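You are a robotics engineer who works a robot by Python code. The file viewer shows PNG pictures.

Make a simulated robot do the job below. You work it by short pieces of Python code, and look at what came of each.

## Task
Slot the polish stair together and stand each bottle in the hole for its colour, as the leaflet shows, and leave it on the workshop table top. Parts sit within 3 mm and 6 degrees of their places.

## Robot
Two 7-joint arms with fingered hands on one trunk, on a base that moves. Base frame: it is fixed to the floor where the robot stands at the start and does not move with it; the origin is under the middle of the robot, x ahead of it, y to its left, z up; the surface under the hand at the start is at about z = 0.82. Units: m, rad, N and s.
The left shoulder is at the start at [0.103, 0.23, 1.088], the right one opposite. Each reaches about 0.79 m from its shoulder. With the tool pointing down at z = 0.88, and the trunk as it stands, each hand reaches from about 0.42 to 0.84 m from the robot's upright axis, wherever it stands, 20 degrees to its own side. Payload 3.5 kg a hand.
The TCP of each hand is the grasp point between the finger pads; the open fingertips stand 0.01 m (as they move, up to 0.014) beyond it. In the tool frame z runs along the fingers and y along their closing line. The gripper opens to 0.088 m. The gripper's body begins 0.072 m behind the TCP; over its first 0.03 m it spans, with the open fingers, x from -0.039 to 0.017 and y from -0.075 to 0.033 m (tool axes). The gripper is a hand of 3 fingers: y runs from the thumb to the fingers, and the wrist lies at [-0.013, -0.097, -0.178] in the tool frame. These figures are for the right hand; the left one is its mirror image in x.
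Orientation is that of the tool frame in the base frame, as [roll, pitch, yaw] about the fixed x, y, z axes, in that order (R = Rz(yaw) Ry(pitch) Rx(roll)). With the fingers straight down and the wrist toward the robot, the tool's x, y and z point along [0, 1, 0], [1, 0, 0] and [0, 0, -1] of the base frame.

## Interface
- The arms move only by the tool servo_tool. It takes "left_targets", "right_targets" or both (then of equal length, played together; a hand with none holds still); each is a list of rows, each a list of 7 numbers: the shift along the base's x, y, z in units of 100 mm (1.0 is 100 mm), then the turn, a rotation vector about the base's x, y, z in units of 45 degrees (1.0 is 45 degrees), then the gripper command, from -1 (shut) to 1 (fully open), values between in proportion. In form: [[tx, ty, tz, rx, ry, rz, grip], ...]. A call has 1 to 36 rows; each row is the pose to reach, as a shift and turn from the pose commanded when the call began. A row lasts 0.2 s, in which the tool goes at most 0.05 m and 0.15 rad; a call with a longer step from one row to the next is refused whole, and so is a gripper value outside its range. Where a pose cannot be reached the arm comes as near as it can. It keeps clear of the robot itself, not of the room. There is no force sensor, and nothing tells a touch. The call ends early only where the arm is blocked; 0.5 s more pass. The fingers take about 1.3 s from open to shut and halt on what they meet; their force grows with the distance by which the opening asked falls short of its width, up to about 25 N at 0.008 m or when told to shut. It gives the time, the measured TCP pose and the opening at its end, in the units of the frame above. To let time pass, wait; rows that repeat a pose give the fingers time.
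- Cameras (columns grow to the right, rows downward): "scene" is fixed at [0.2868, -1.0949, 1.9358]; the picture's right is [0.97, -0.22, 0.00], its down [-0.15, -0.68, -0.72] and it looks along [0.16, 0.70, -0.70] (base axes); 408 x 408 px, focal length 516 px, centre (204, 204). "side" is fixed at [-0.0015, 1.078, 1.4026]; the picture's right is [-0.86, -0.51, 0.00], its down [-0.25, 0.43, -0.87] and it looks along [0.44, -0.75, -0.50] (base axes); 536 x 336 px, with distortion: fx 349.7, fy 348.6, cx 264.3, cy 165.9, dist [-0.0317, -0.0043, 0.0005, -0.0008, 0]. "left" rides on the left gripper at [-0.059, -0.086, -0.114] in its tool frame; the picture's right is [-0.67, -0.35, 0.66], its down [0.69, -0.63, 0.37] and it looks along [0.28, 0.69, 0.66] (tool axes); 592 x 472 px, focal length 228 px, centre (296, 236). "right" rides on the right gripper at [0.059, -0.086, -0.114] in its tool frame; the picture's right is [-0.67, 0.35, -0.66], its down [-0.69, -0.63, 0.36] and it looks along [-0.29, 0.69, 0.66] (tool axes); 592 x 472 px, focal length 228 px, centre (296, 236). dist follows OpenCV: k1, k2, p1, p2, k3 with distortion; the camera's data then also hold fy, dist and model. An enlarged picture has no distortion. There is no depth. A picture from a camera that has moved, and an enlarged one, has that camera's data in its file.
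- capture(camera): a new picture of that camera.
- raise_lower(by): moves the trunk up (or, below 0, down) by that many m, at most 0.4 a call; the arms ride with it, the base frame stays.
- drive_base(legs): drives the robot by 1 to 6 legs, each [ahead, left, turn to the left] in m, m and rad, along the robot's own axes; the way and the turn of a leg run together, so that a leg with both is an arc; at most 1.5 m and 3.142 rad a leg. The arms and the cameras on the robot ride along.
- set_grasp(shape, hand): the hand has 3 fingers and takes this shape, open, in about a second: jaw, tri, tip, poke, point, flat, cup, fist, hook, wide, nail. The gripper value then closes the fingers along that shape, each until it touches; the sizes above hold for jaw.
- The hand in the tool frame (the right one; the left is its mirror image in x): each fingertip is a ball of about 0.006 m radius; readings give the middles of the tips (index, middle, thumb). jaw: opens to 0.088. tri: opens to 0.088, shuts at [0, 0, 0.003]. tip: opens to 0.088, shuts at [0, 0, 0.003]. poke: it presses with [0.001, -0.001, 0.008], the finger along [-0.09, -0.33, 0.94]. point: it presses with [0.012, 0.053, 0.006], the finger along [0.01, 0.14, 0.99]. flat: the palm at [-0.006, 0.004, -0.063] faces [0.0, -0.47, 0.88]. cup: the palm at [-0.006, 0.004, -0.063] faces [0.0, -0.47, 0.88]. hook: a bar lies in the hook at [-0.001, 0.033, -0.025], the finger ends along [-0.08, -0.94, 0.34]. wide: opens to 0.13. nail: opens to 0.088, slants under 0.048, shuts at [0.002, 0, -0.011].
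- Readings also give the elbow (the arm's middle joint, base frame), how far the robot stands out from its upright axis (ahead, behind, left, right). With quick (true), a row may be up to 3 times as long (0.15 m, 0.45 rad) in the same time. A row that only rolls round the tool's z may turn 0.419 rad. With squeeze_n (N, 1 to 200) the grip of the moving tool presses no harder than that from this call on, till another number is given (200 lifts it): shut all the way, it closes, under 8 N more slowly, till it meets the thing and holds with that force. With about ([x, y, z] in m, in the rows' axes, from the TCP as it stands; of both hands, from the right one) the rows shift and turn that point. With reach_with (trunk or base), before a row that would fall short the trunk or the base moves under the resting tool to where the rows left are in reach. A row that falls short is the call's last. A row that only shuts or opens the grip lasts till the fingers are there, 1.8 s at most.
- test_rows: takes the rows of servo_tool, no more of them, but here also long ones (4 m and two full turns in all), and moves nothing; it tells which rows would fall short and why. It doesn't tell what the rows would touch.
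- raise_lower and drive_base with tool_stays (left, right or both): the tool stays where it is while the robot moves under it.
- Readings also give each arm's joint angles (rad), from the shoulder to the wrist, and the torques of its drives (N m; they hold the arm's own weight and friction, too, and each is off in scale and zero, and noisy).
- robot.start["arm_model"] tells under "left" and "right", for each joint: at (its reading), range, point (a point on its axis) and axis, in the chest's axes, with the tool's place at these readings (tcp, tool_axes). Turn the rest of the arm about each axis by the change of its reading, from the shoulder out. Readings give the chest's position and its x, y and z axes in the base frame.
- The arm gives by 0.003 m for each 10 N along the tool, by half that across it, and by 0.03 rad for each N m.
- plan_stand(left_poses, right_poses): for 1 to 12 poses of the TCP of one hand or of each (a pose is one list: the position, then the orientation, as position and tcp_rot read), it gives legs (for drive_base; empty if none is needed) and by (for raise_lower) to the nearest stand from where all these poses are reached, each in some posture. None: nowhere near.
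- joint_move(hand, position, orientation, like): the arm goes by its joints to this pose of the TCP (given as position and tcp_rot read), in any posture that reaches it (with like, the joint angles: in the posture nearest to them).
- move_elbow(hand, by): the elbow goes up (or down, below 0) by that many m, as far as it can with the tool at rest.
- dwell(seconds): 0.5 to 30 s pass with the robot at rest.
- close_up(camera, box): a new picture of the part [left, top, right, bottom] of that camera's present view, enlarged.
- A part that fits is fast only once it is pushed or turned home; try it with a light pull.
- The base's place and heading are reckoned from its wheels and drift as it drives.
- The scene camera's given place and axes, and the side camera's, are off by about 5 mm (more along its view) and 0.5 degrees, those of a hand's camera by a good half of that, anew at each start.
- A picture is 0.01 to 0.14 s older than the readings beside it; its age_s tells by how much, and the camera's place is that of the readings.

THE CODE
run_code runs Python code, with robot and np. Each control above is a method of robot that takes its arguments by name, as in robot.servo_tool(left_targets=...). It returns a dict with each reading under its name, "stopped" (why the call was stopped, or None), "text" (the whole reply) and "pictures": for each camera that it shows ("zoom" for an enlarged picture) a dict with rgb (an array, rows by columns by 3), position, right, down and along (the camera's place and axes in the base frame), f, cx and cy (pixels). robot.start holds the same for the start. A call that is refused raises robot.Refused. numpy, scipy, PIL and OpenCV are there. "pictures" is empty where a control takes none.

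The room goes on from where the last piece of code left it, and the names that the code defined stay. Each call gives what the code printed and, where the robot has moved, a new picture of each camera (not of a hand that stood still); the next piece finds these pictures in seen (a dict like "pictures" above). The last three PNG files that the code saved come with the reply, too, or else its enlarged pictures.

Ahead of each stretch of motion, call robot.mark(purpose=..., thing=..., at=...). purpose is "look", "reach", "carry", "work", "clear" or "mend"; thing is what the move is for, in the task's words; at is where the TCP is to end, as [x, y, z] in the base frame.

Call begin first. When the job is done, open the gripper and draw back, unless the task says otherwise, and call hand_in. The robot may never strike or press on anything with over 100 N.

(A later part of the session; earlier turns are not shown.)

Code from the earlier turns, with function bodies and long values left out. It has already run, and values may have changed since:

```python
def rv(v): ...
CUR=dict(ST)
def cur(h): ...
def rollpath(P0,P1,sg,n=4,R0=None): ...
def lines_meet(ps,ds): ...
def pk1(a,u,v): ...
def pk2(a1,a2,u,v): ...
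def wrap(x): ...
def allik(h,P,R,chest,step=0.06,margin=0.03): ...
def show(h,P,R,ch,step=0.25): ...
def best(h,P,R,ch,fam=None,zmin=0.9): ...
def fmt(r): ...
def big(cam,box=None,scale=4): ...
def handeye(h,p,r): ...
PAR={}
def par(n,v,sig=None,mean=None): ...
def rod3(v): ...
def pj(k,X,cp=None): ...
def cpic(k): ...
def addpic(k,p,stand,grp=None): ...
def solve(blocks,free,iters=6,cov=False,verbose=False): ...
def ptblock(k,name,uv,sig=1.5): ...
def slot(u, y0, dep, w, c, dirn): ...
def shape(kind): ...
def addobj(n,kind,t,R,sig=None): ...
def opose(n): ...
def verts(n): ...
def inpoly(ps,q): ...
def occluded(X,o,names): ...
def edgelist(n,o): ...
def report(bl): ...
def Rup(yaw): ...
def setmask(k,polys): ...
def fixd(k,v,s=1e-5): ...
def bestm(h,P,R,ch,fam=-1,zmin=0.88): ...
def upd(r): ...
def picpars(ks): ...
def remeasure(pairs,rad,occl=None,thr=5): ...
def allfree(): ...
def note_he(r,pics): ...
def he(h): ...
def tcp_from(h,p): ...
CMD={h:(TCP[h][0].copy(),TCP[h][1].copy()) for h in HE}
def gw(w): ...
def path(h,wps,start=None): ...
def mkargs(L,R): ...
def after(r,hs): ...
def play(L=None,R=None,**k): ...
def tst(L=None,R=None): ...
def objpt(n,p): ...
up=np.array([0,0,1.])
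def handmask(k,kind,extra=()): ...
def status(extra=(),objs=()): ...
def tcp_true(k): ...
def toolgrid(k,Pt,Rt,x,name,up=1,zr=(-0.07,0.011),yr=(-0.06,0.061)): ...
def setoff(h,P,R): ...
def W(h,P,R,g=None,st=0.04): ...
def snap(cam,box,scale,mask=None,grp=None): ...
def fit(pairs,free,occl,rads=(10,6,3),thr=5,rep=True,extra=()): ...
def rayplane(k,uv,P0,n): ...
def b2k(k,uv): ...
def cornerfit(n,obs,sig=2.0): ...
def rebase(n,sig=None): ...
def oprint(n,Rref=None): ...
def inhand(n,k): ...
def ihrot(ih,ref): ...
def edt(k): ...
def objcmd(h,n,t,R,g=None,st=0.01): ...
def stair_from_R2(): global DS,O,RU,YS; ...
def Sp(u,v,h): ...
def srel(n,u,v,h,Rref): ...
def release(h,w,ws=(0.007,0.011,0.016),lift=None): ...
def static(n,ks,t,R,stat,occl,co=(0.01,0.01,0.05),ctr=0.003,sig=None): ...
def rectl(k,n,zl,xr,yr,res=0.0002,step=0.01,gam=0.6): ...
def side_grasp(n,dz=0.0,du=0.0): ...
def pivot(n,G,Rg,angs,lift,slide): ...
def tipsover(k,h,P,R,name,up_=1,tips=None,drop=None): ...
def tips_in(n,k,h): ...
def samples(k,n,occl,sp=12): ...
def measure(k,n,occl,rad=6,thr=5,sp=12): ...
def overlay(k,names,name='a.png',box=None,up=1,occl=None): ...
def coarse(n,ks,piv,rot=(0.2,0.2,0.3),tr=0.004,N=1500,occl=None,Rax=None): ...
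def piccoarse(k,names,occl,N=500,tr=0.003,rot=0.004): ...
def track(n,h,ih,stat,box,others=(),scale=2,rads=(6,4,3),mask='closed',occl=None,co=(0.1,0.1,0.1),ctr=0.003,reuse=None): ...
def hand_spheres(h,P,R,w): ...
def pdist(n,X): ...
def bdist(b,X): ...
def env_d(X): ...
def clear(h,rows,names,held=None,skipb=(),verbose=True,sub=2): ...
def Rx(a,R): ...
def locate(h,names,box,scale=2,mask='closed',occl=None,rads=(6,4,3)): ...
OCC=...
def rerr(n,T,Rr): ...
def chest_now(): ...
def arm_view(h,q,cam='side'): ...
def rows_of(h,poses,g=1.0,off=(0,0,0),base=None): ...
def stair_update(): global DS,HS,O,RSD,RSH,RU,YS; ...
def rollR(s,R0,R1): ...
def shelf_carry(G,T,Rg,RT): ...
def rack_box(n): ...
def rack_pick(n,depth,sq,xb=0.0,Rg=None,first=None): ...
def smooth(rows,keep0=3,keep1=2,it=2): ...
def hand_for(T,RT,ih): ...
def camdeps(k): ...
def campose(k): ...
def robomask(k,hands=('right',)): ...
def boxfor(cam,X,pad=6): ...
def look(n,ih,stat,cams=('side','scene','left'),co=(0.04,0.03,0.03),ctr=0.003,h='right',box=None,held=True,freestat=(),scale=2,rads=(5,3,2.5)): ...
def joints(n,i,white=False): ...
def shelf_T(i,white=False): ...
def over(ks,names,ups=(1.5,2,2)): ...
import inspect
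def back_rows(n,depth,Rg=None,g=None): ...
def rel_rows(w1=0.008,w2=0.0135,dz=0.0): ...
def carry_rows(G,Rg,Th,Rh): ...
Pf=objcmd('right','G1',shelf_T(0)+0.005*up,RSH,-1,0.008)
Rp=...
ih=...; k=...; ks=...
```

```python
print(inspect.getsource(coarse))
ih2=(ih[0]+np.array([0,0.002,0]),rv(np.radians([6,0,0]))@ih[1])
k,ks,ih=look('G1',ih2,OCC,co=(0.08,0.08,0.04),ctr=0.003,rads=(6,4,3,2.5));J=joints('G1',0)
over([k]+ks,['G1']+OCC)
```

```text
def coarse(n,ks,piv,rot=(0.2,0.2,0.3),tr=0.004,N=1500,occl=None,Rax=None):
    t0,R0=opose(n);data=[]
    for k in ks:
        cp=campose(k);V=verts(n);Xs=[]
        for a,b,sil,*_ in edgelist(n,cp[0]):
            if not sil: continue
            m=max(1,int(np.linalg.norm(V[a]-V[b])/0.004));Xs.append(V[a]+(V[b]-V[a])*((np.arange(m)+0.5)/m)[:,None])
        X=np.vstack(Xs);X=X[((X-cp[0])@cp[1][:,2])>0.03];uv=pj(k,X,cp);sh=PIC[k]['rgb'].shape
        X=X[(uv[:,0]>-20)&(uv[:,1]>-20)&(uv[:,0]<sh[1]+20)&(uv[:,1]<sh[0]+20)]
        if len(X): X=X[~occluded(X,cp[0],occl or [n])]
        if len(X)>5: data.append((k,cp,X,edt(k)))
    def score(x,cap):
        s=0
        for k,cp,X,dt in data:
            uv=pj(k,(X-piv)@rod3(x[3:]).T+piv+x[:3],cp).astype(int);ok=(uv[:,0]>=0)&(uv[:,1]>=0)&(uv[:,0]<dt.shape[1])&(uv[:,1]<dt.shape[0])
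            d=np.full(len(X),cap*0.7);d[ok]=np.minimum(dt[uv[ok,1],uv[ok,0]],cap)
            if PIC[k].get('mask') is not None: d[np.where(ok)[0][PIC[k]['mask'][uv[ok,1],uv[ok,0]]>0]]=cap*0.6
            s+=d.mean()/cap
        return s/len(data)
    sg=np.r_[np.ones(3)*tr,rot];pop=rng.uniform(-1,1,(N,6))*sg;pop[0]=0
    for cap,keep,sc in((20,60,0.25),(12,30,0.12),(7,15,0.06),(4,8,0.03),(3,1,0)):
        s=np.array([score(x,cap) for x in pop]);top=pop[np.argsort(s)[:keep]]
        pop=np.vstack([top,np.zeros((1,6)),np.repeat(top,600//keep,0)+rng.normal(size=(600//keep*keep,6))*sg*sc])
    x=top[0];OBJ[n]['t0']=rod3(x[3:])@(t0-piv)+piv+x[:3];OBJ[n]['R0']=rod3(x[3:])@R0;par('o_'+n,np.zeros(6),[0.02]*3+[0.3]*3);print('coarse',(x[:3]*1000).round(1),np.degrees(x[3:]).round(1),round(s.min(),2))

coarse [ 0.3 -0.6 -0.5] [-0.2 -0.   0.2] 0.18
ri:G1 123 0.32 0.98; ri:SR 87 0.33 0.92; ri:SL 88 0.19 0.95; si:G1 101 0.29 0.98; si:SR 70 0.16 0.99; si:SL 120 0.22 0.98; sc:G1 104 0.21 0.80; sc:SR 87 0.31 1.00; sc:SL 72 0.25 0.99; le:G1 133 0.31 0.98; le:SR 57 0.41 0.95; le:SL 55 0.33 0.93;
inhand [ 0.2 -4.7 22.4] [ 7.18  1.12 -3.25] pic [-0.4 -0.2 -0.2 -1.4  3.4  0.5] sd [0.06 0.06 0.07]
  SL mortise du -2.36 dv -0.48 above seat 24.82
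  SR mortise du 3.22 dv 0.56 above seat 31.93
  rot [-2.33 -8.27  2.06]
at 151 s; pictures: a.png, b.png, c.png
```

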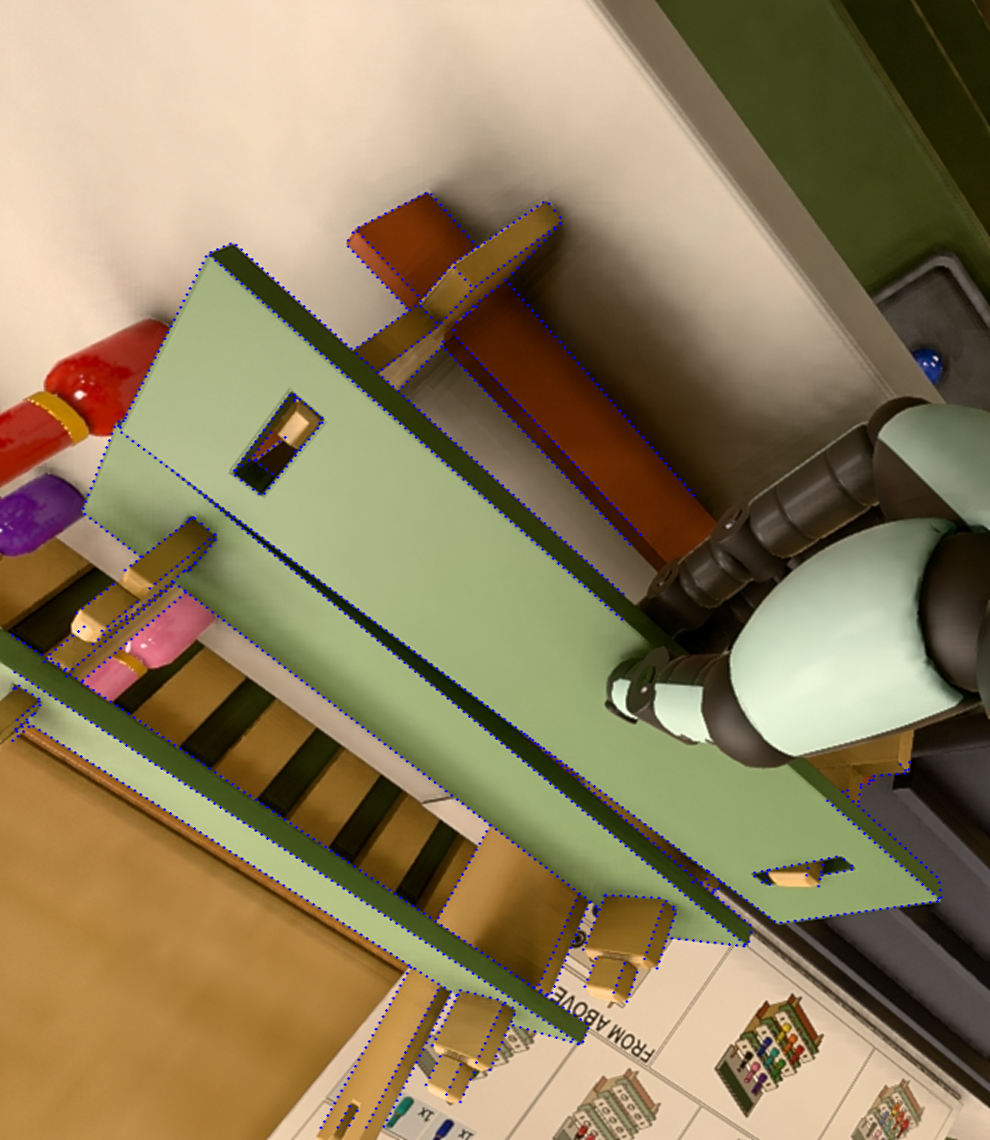

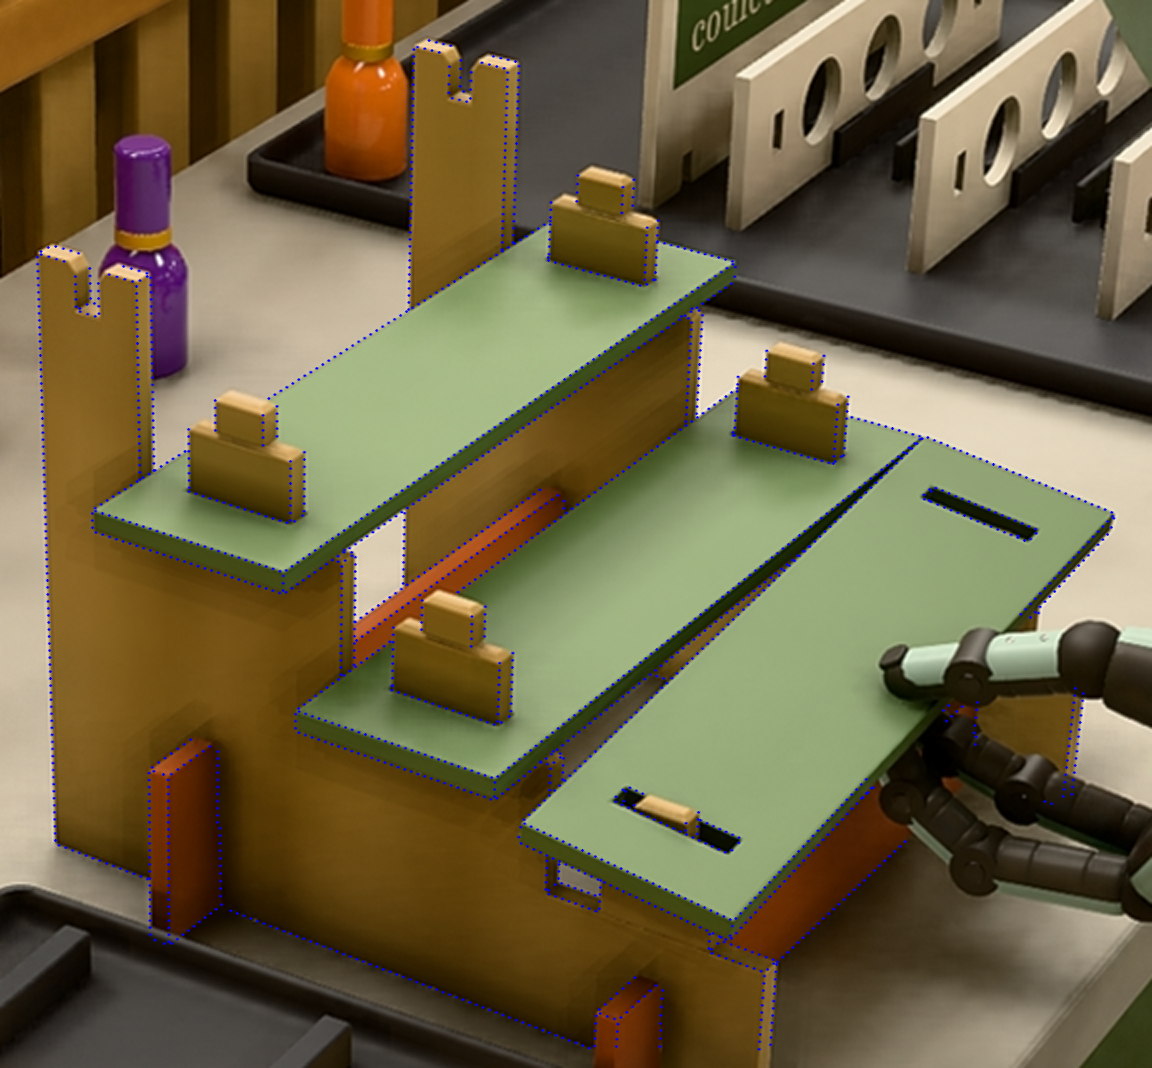

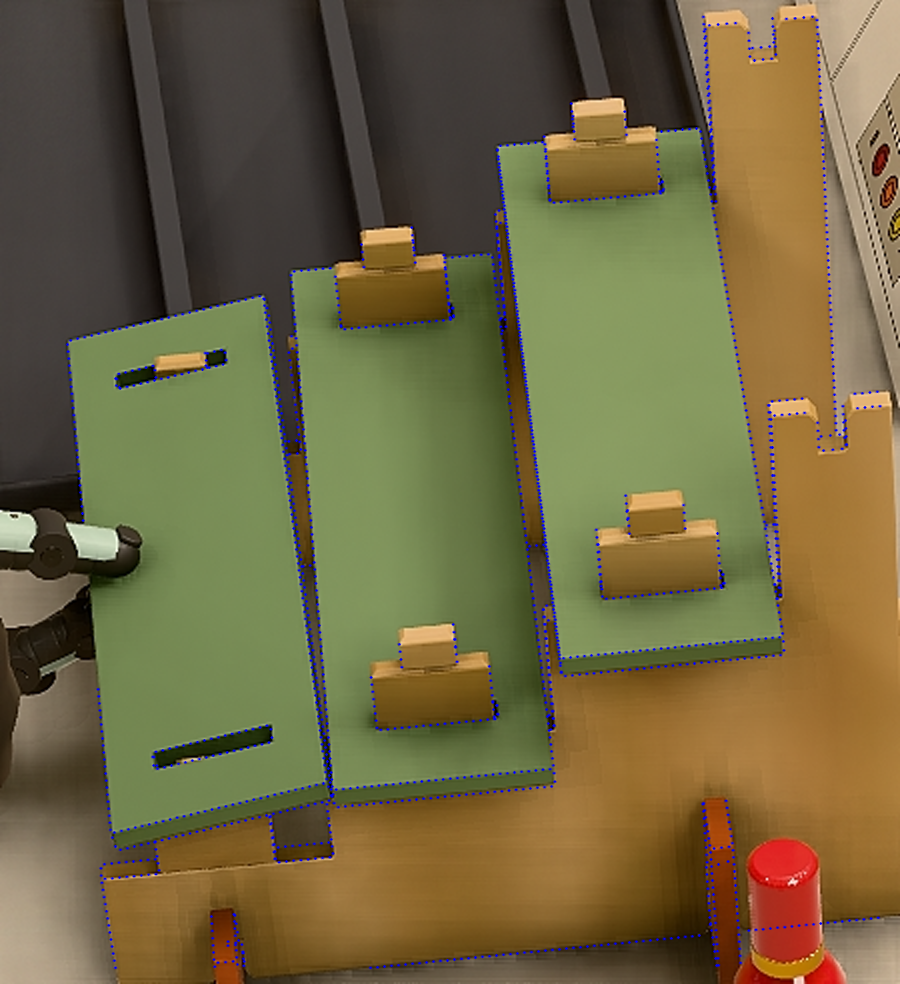

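```python
t,R=opose('G1');D=rv([0,0,np.radians(-2.2)])
P0,R0=CMD['right']
def about(D,piv,sh,g=-1,h='right'):
    P0,R0=CMD[h];return (piv+D@(P0-piv)+sh,D@R0,g)
Rp=[about(rv([0,0,np.radians(-0.5)]),t,0.003*up),about(rv([0,0,np.radians(-1.5)]),t,0.005*up+YS@np.array([-0.0005,0,0])),about(D,t,0.005*up+YS@np.array([-0.001,0,0]))]
robot.mark(purpose='mend',thing='third green shelf',at=[float(x) for x in Rp[-1][0]])
r=play(R=Rp);print(r['right_fingertips'])
ih2=(np.array([0.0005,-0.003,0.0222]),rv(np.radians([-5,0,1]))@ih[1])
k,ks,ih=look('G1',ih2,OCC,co=(0.08,0.12,0.04),ctr=0.002,rads=(6,4,3,2.5));J=joints('G1',0)
```

```text
right tcp [0.3049 0.2148 0.8927] err mm [-0.7  0.4  1.1] deg [0.09 0.15 0.03] open 0.0003 q [ 1.88  0.04 -1.54  1.71  1.56 -2.3  -0.16]
t 152.4 chest [-0.106, 0.0877, 1.0684] right joints allow a turn about the tool's z of: [3.491, -0.349]
[[0.0038, 0.0059, 0.0044], [-0.0087, 0.0078, 0.0025], [-0.0007, -0.007, 0.003]]
coarse [ 0.4  0.3 -0.1] [-0.4 -1.4  0.3] 0.18
ri:G1 121 0.35 0.99; ri:SR 93 0.40 0.90; ri:SL 82 0.22 0.99; si:G1 101 0.21 0.99; si:SR 69 0.22 1.00; si:SL 120 0.22 0.98; sc:G1 107 0.19 0.89; sc:SR 92 0.29 0.98; sc:SL 71 0.29 0.99; le:G1 161 0.44 0.99; le:SR 56 0.38 0.91; le:SL 53 0.32 0.92;
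inhand [ 0.1 -3.3 22.5] [ 3.57  0.79 -2.56] pic [-0.7  0.5 -1.   0.4  1.8  3. ] sd [0.06 0.07 0.07]
  SL mortise du -1.26 dv -0.11 above seat 29.51
  SR mortise du -0.29 dv 0.76 above seat 33.76
  rot [-1.5  -4.39  0.38]
at 152 s; pictures: scene, right, side, 869_zoom.png, 870_zoom.png, 871_zoom.png
```

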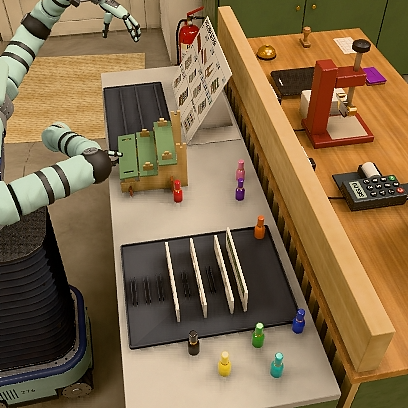

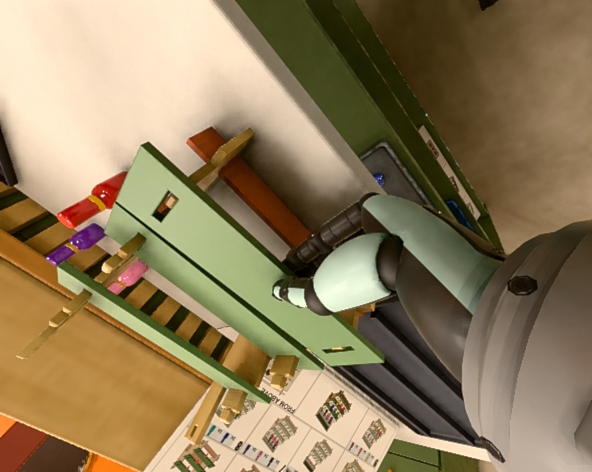

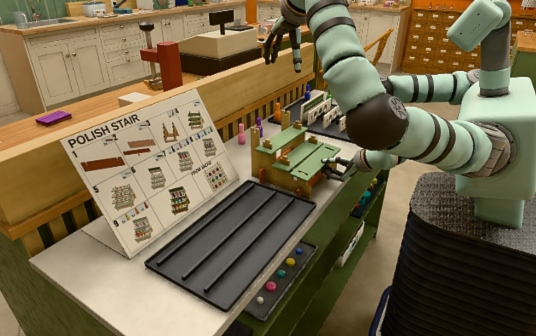

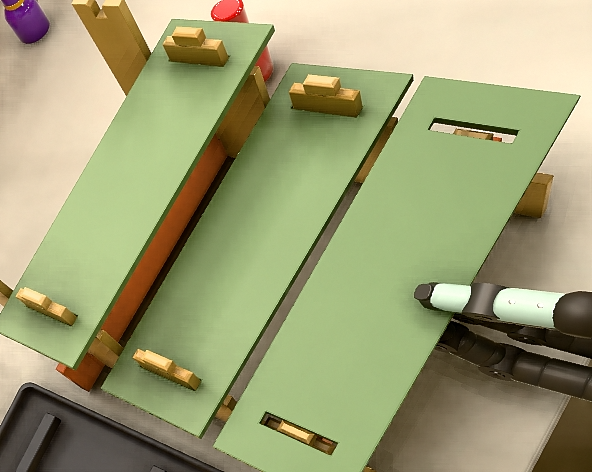

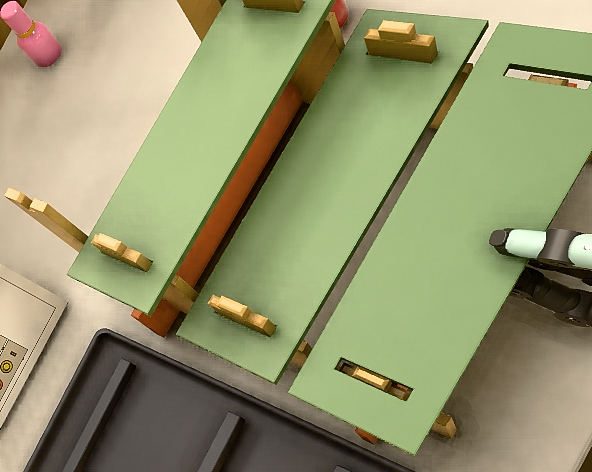

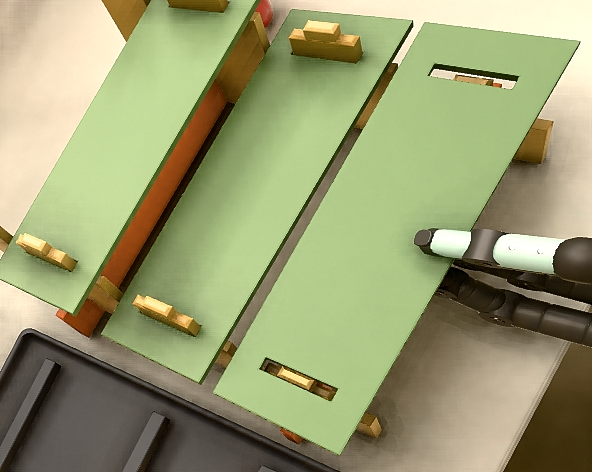

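```python
X=np.array([Sp(u,v,h) for u in(0.01,0.075) for v in(-0.11,-0.07) for h in(0.06,0.085)])
kz=[]
for c in('left','right','scene'):
    kk=snap(c,boxfor(c,X,2),6,None);kz.append(kk)
    src=[x for x in [k]+ks if x[:2]==c[:2]][0]
    if 'pic_'+src in PAR and 'pic_'+kk in PAR: PAR['pic_'+kk]=PAR['pic_'+src].copy()
for kk,f in zip(kz,'abc'):
    overlay(kk,['G1']+OCC,f+'.png',up=2 if kk[:2]!='sc' else 3)
```

```text
(k, names, name='a.png', box=None, up=1, occl=None)
at 152 s; pictures: a.png, b.png, c.png
```

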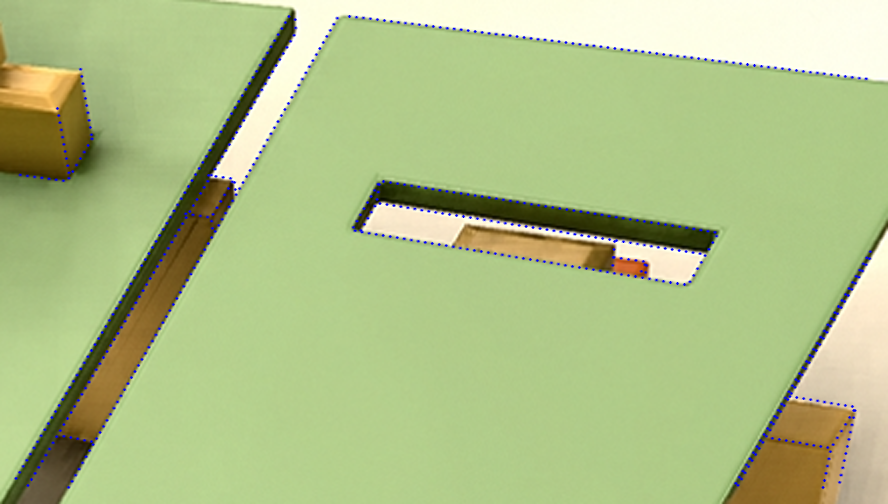

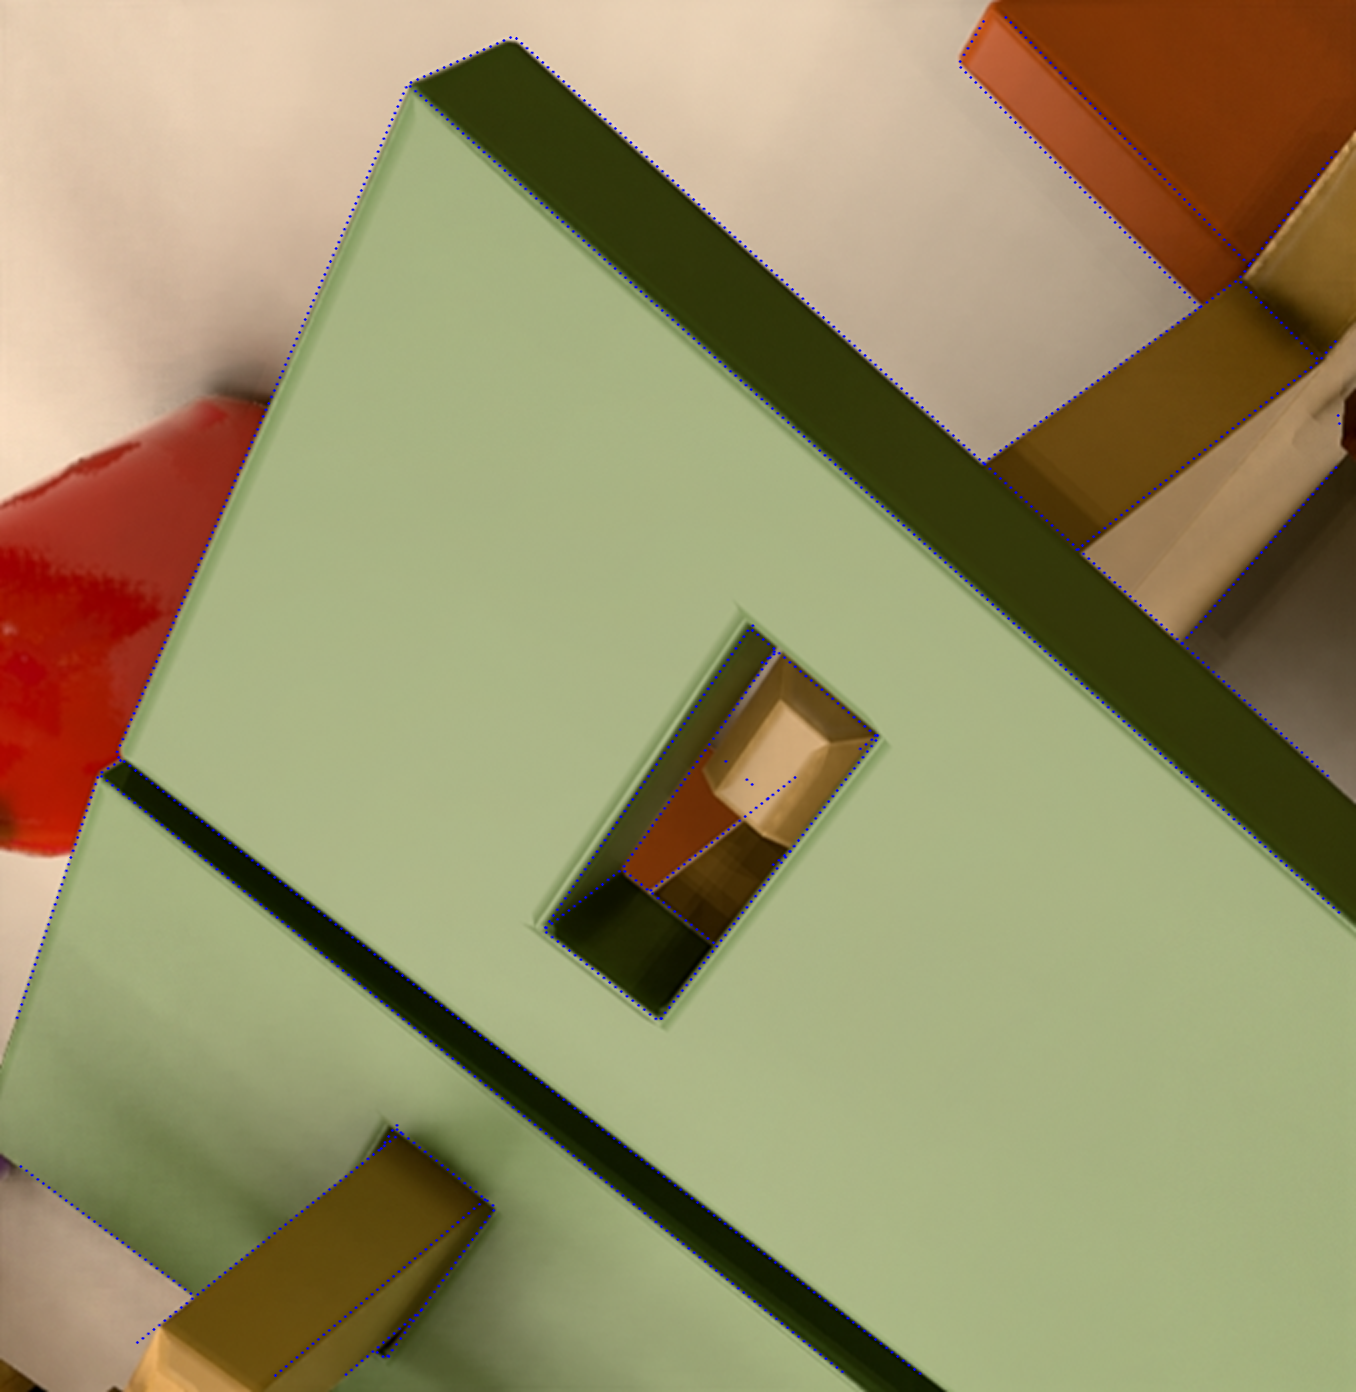

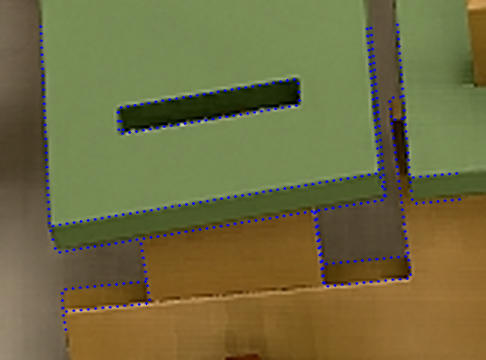

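```python
robot.mark(purpose='carry',thing='third green shelf',at=[float(x) for x in hand_for(shelf_T(0),RSH,ih)[0]])
Rp=path('right',[objcmd('right','G1',shelf_T(0)+YS@np.array([-0.0002,0,0.0275]),rv(YS@np.radians([0,-1,0]))@RSH,-1,0.004)])
print(len(Rp));r=play(R=Rp)
k,ks,ih=look('G1',ih,OCC,co=(0.06,0.1,0.04),ctr=0.002);J=joints('G1',0)
```

```text
3
right tcp [0.3072 0.2143 0.8902] err mm [1.3 0.4 1.6] deg [ 0.16 -0.03  0.28] open 0.0003 q [ 1.86  0.06 -1.51  1.72  1.54 -2.26 -0.2 ]
t 153.2 chest [-0.1059, 0.0876, 1.0684] right joints allow a turn about the tool's z of: [3.316, -0.349]
coarse [0.1 0.1 0. ] [-0.   0.5 -0.1] 0.22
ri:G1 118 0.42 1.00; ri:SR 79 0.47 0.80; ri:SL 76 0.36 0.89; si:G1 93 0.31 0.97; si:SR 67 0.38 1.00; si:SL 123 0.59 0.93; sc:G1 113 0.36 0.97; sc:SR 91 0.40 0.91; sc:SL 70 0.29 0.91; le:G1 154 0.45 0.91; le:SR 54 0.42 0.91; le:SL 53 0.51 0.89;
inhand [-0.1 -3.2 22.5] [ 3.2   0.95 -2.71] pic [-1.5  0.6 -1.3 -2.3  1.4  3.9] sd [0.06 0.07 0.07]
  SL mortise du 0.68 dv -0.30 above seat 27.20
  SR mortise du 1.12 dv 0.52 above seat 27.68
  rot [-0.24 -0.83  0.15]
at 153 s; pictures: scene, right, side, 894_zoom.png, 895_zoom.png, 896_zoom.png
```

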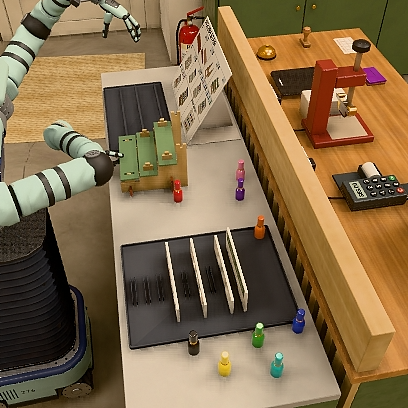

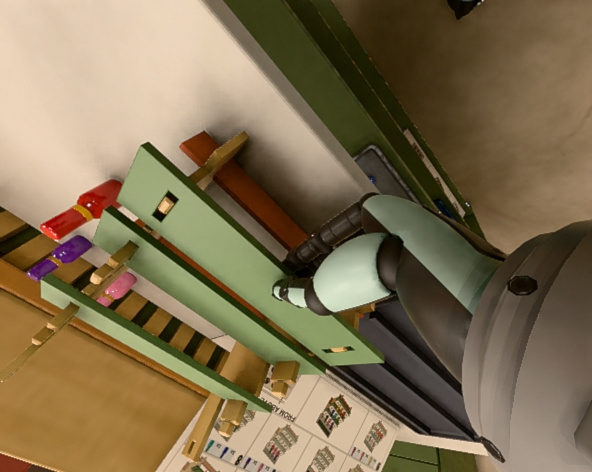

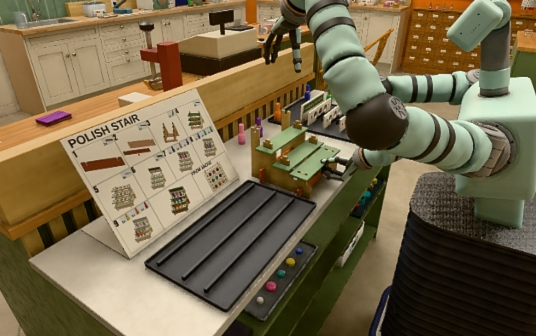

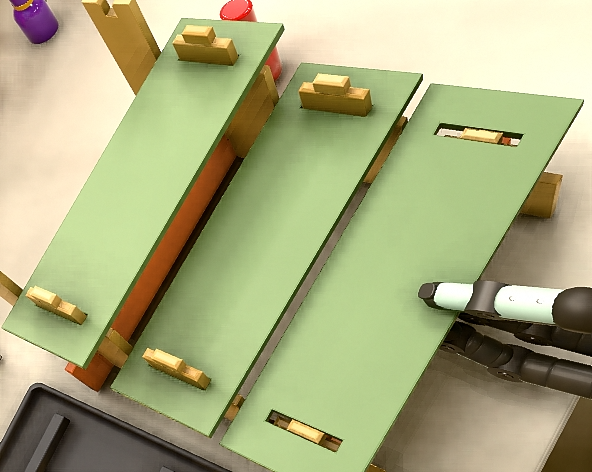

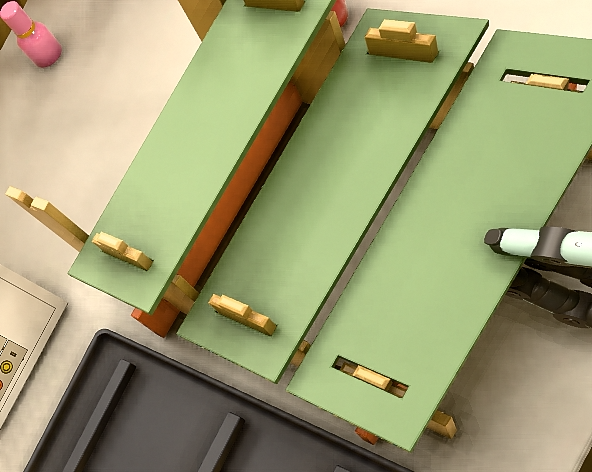

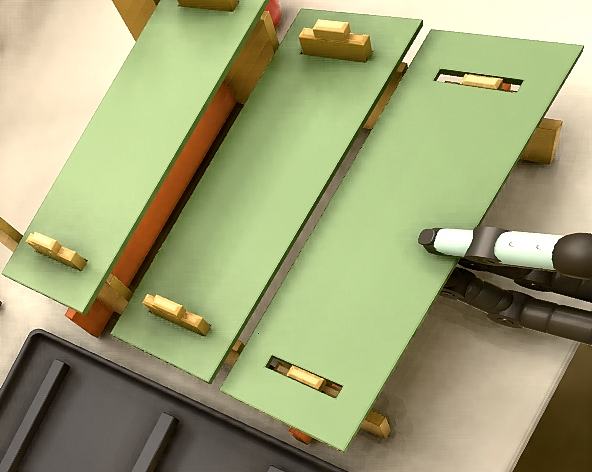

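```python
k,ks,ih=look('G1',ih,OCC,co=None,freestat=tuple(OCC));J=joints('G1',0);stair_update()
if abs(J[:,0]).max()<1.6:
    Rp=path('right',[objcmd('right','G1',shelf_T(0)+YS@np.array([0.0003,0,0.017]),rv(YS@np.radians([0,-0.5,0]))@RSH,-1,0.003)])
    r=play(R=Rp)
    k,ks,ih=look('G1',ih,OCC,co=(0.1,0.14,0.04));J=joints('G1',0)
```

```text
ri:G1 118 0.45 0.99; ri:SR 81 0.32 0.91; ri:SL 76 0.25 0.96; si:G1 93 0.39 0.97; si:SR 68 0.14 1.00; si:SL 122 0.23 0.98; sc:G1 112 0.35 0.96; sc:SR 91 0.22 0.91; sc:SL 70 0.31 0.94; le:G1 151 0.45 0.90; le:SR 54 0.45 0.93; le:SL 54 0.34 0.94;
inhand [-0.  -3.3 22.3] [ 3.18  0.85 -2.69] pic [-1.4  0.4 -1.3 -2.6  1.8  1.9] sd [0.21 0.28 0.14]
  SL mortise du 0.71 dv -0.22 above seat 27.26
  SR mortise du 1.12 dv 0.47 above seat 27.74
  rot [-0.23 -0.79  0.13]
O [0.2971 0.2153 0.8204] -4.64292325978556 span 0.17046674210290957
right tcp [0.3036 0.2141 0.8798] err mm [-1.6  0.3  1.5] deg [-0.21 -0.21 -0.01] open 0.0008 q [ 1.85  0.05 -1.53  1.71  1.53 -2.25 -0.18]
t 154.3 chest [-0.1057, 0.0877, 1.0684] right joints allow a turn about the tool's z of: [3.316, -0.349]
coarse [-0.1 -0.5  0.5] [-2.9 -0.4  0.5] 0.21
ri:G1 106 0.29 0.99; ri:SR 79 0.57 0.80; ri:SL 83 0.43 0.92; si:G1 97 0.33 1.00; si:SR 76 0.30 0.99; si:SL 116 0.71 0.85; sc:G1 97 0.40 0.95; sc:SR 86 0.50 0.88; sc:SL 74 0.50 0.91; le:G1 140 0.43 0.82; le:SR 58 0.45 0.97; le:SL 57 0.38 0.89;
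inhand [-0.1 -3.8 22.6] [ 3.99  0.62 -5.62] pic [ 0.1  0.3 -1.  -0.6  2.   0.9] sd [0.06 0.07 0.07]
  SL mortise du -0.63 dv -0.73 above seat 13.35
  SR mortise du -0.97 dv 0.19 above seat 22.55
  rot [-3.17 -1.51 -0.07]
at 154 s; pictures: scene, right, side, 929_zoom.png, 930_zoom.png, 931_zoom.png
```

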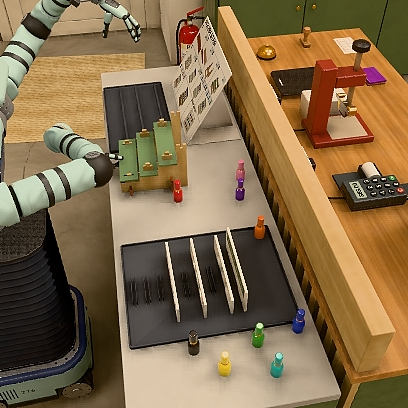

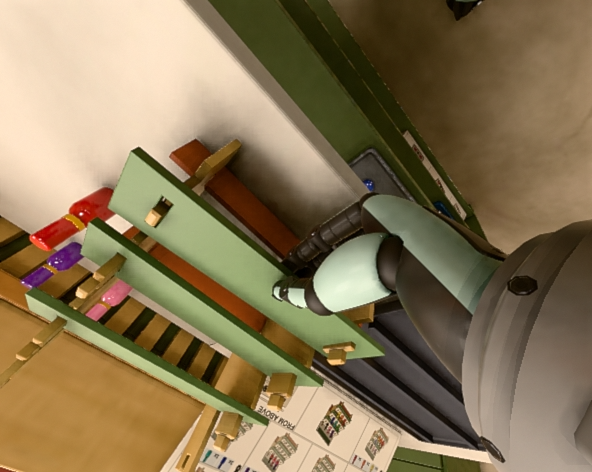

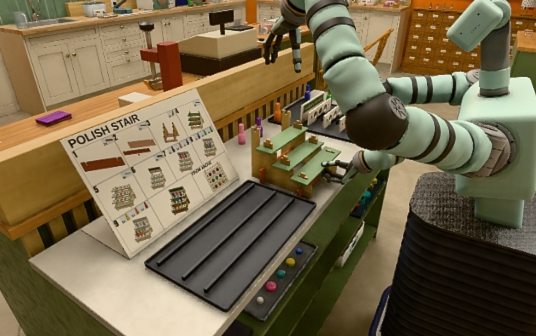

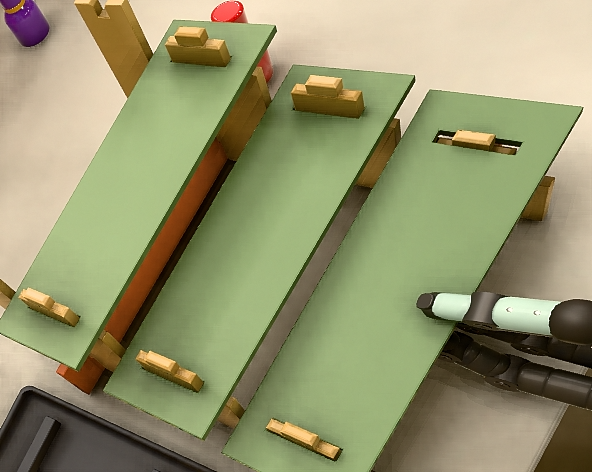

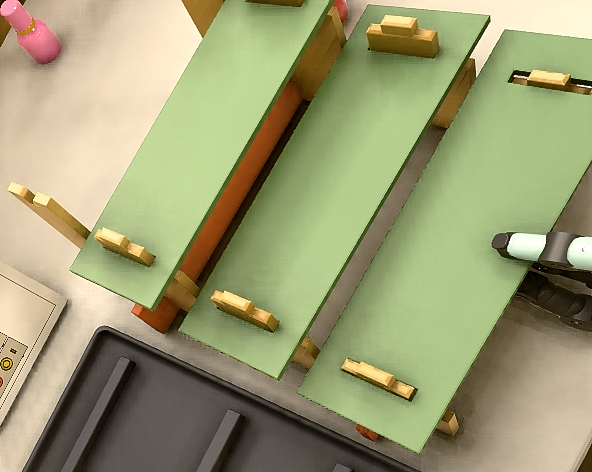

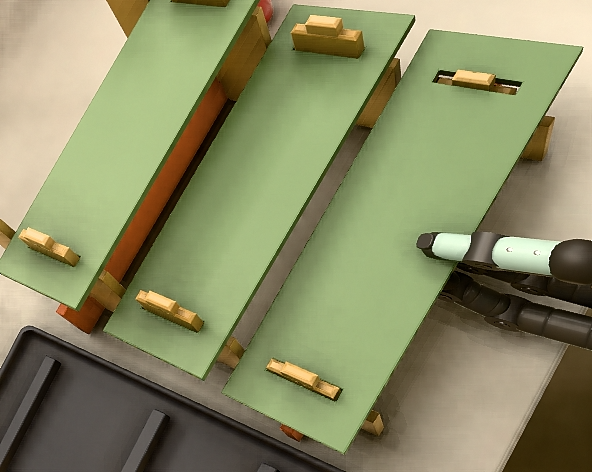

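```python
k,ks,ih=look('G1',ih,OCC,co=None,freestat=tuple(OCC));J=joints('G1',0);stair_update()
t,R=opose('G1')
Rp=[about(rv([0,0,np.radians(0.3)]),t,YS@np.array([0.0012,0,0])),about(rv([0,0,np.radians(0.3)]),t,YS@np.array([0.0016,0,-0.002]))]
r=play(R=Rp)
k,ks,ih=look('G1',ih,OCC,co=(0.1,0.1,0.04),freestat=tuple(OCC));J=joints('G1',0)
```

```text
ri:G1 106 0.33 0.99; ri:SR 80 0.32 0.94; ri:SL 84 0.22 0.95; si:G1 97 0.30 1.00; si:SR 76 0.18 0.99; si:SL 115 0.19 0.99; sc:G1 99 0.38 0.95; sc:SR 85 0.26 0.96; sc:SL 72 0.23 0.97; le:G1 139 0.37 0.83; le:SR 63 0.40 0.95; le:SL 57 0.32 0.95;
inhand [-0.1 -3.9 22.4] [ 3.99  0.56 -5.61] pic [-0.2 -0.  -0.9 -0.5  2.2  0.3] sd [0.21 0.29 0.14]
  SL mortise du -0.34 dv -0.51 above seat 13.36
  SR mortise du -1.04 dv 0.14 above seat 22.65
  rot [-3.16 -1.5  -0.04]
O [0.2965 0.2143 0.8204] -4.483024490621104 span 0.17027692610797152
right tcp [0.3063 0.2137 0.8777] err mm [-0.4  0.   1.5] deg [-0.19  0.23  0.27] open 0.0008 q [ 1.84  0.06 -1.53  1.71  1.51 -2.24 -0.21]
t 155.0 chest [-0.1062, 0.0877, 1.0684] right joints allow a turn about the tool's z of: [3.316, -0.349]
coarse [-0.5  0.   0.3] [ 1.2  2.4 -0.5] 0.21
ri:G1 102 0.30 1.00; ri:SR 85 0.32 0.94; ri:SL 83 0.20 0.96; si:G1 93 0.31 0.99; si:SR 80 0.19 1.00; si:SL 117 0.22 0.98; sc:G1 94 0.34 0.99; sc:SR 81 0.27 0.95; sc:SL 75 0.22 0.97; le:G1 137 0.17 0.91; le:SR 59 0.38 0.97; le:SL 55 0.31 0.93;
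inhand [ 0.2 -3.1 22.1] [ 1.6   1.13 -4.56] pic [-0.8  0.2 -0.6  0.1  3.6  0.1] sd [0.21 0.29 0.14]
  SL mortise du 0.35 dv -0.51 above seat 12.07
  SR mortise du 0.46 dv -0.20 above seat 18.29
  rot [-2.11  1.41 -0.16]
at 155 s; pictures: scene, right, side, 964_zoom.png, 965_zoom.png, 966_zoom.png
```

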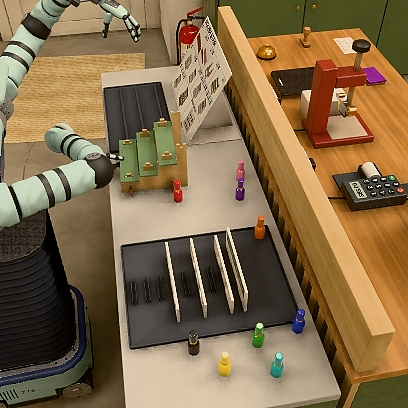

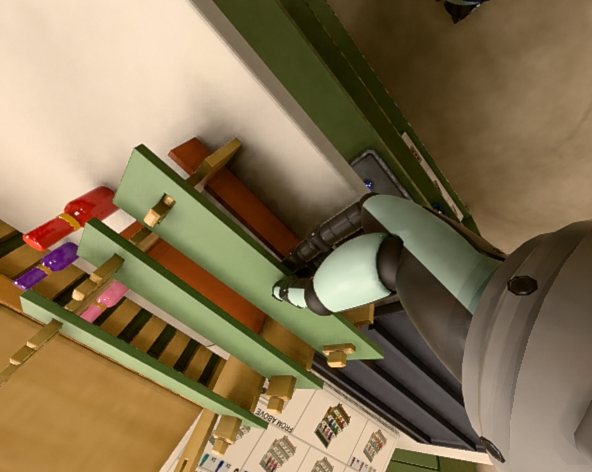

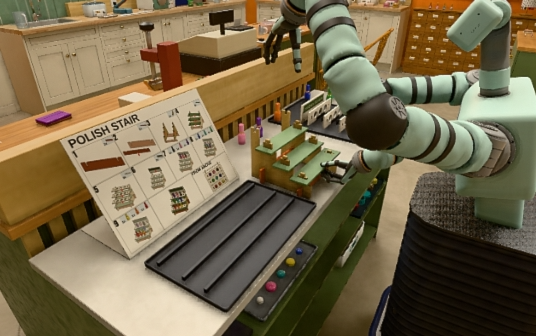

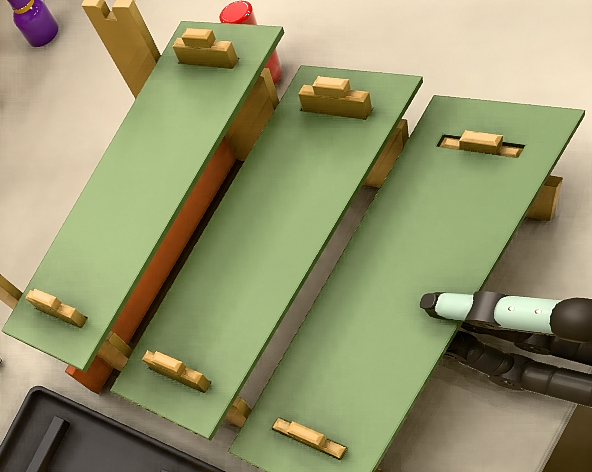

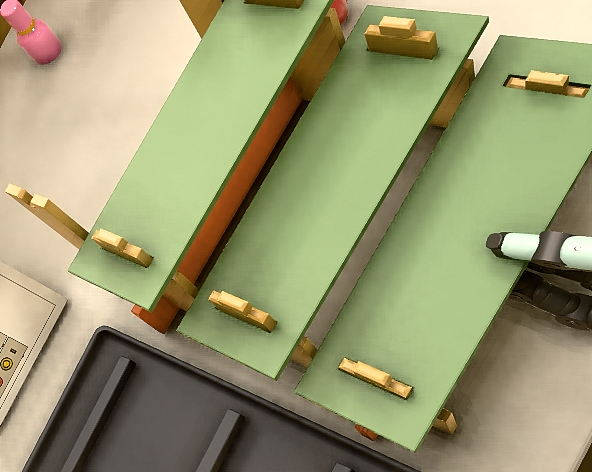

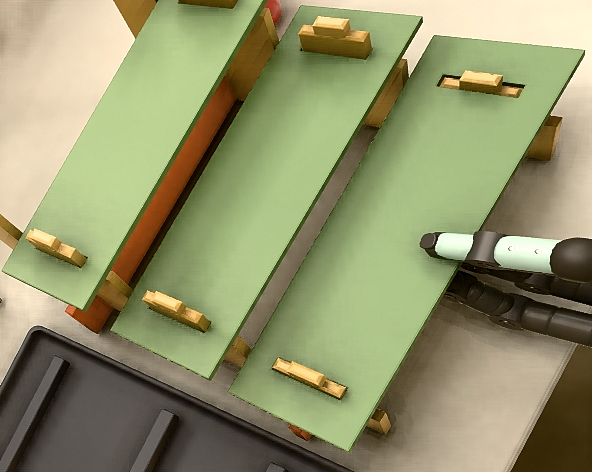

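```python
stair_update()
Rp=path('right',[objcmd('right','G1',shelf_T(0)+YS@np.array([0.0001,0.0002,0.003]),rv(YS@np.radians([0,1,0]))@RSH,-1,0.004)])
o=clear('right',Rp,OCC,held=(None,ih,0.006));o=clear('right',Rp[-1:],OCC,held=(None,ih,0.0135),sub=0)
r=play(R=Rp)
k,ks,ih=look('G1',ih,OCC,co=(0.06,0.06,0.03),freestat=tuple(OCC));J=joints('G1',0)
```

```text
O [0.2971 0.215  0.8204] -4.662698332938484 span 0.17021001347748024
clear [(np.float64(9.4), 'R1', 'hand', 'row4', 's0'), (np.float64(9.6), 'table', 'hand', 'row4', 's7')]
clear [(np.float64(7.6), 'table', 'hand', 'row1', 's7'), (np.float64(7.9), 'R1', 'hand', 'row1', 's0')]
right tcp [0.3067 0.2132 0.8647] err mm [ 0.2 -1.1  0.8] deg [ 0.11 -0.04  0.21] open 0.0008 q [ 1.81  0.05 -1.55  1.72  1.44 -2.21 -0.18]
t 156.2 chest [-0.1059, 0.0877, 1.0684] right joints allow a turn about the tool's z of: [3.316, -0.524]
coarse [ 0.2 -0.   0.1] [ 0.2  0.4 -0. ] 0.2
ri:G1 96 0.24 1.00; ri:SR 91 0.32 0.92; ri:SL 86 0.23 0.98; si:G1 82 0.22 0.99; si:SR 88 0.19 0.97; si:SL 118 0.21 0.99; sc:G1 101 0.31 0.98; sc:SR 86 0.34 0.90; sc:SL 75 0.26 0.96; le:G1 128 0.24 0.87; le:SR 65 0.37 0.97; le:SL 57 0.28 0.95;
inhand [ 0.2 -2.9 22.3] [ 1.43  1.18 -4.34] pic [-2.   1.4 -0.8 -0.1  2.2  1.9] sd [0.21 0.29 0.14]
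  SL mortise du -0.38 dv 0.10 above seat 2.94
  SR mortise du -0.28 dv 0.49 above seat 1.40
  rot [ 0.52  0.87 -0.01]
at 156 s; pictures: scene, right, side, 983_zoom.png, 984_zoom.png, 985_zoom.png
```

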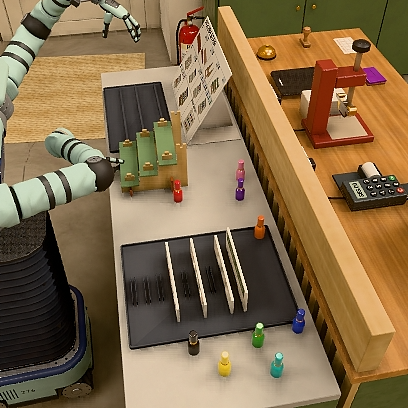

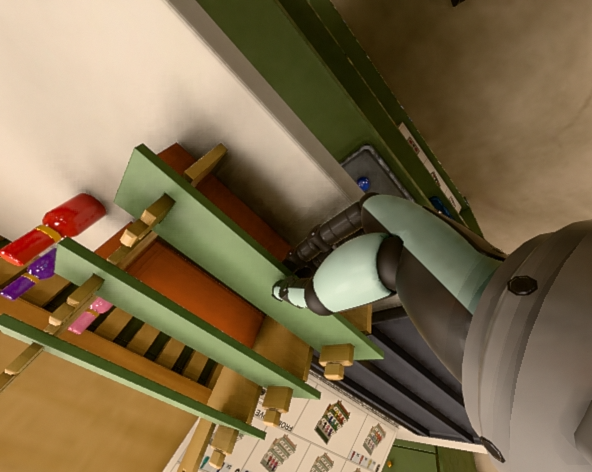

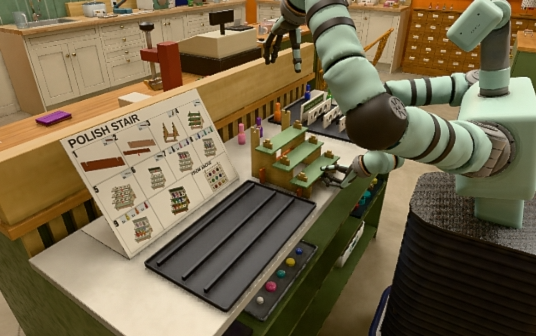

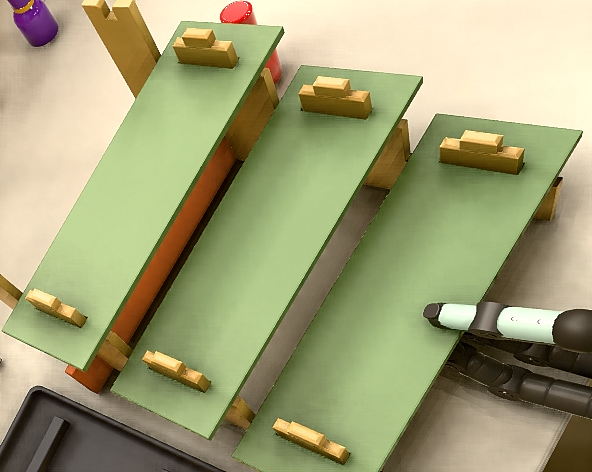

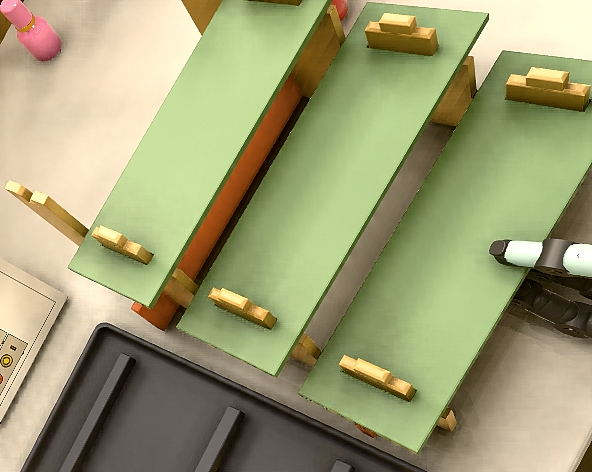

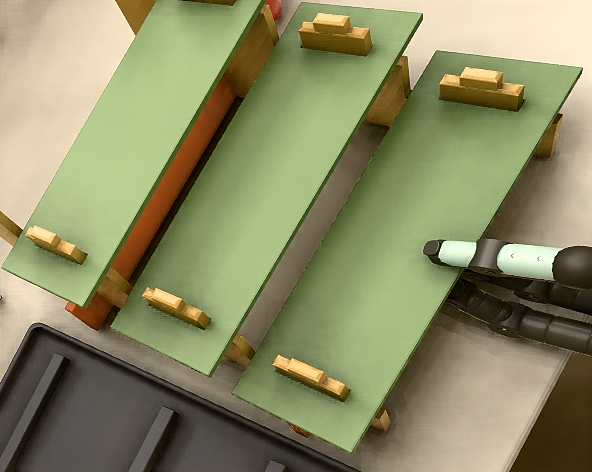

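```python
Rp=rel_rows();o=clear('right',Rp,OCC);print(tst(R=Rp))
robot.mark(purpose='clear',thing='third green shelf',at=[float(x) for x in Rp[-1][0]])
r=play(R=Rp)
k,ks,_=look('G1',ih,OCC,co=(0.03,0.03,0.02),held=False,freestat=tuple(OCC));J=joints('G1',0);J=joints('G2',1);J=joints('G3',2);stair_update()
```

```text
clear [(np.float64(7.6), 'table', 'hand', 'row2', 's7'), (np.float64(8.0), 'R1', 'hand', 'row2', 's0')]
every row is in reach
right tcp [0.2732 0.2172 0.8742] err mm [-1.4  0.3  0.3] deg [ 0.04 -0.02  0.36] open 0.0114 q [ 1.86  0.01 -1.54  1.78  1.58 -2.33 -0.03]
t 158.6 chest [-0.1049, 0.0866, 1.0681] right joints allow a turn about the tool's z of: [3.316, -0.349]
coarse [ 0.1 -0.1 -2.3] [-0.6 -0.5 -0.1] 0.17
ri:G1 91 0.20 1.00; ri:SR 85 0.33 0.95; ri:SL 84 0.15 0.96; si:G1 94 0.13 0.99; si:SR 89 0.16 0.98; si:SL 116 0.19 0.99; sc:G1 103 0.43 0.99; sc:SR 87 0.32 0.92; sc:SL 78 0.29 0.94; le:G1 138 0.26 0.81; le:SR 63 0.40 0.94; le:SL 58 0.26 0.97;
inhand [ 2.6  8.6 56.2] [ 2.13  1.29 -4.94] pic [-1.8  0.5 -0.1  1.6  1.3  0.6] sd [0.21 0.29 0.14]
  SL mortise du -0.26 dv -0.10 above seat -0.33
  SR mortise du -0.35 dv 0.39 above seat -0.23
  rot [-0.04  0.13 -0.07]
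  SL mortise du 0.35 dv -0.19 above seat -0.15
  SR mortise du 0.54 dv 0.18 above seat -0.16
  rot [-0.01  0.16  0.02]
  SL mortise du 0.22 dv -0.49 above seat -0.01
  SR mortise du 0.55 dv -0.24 above seat -0.10
  rot [0.01 0.   0.06]
O [0.2973 0.2151 0.8204] -4.712057766663335 span 0.17039045937596792
at 159 s; pictures: scene, right, side, 1003_zoom.png, 1004_zoom.png, 1005_zoom.png
```

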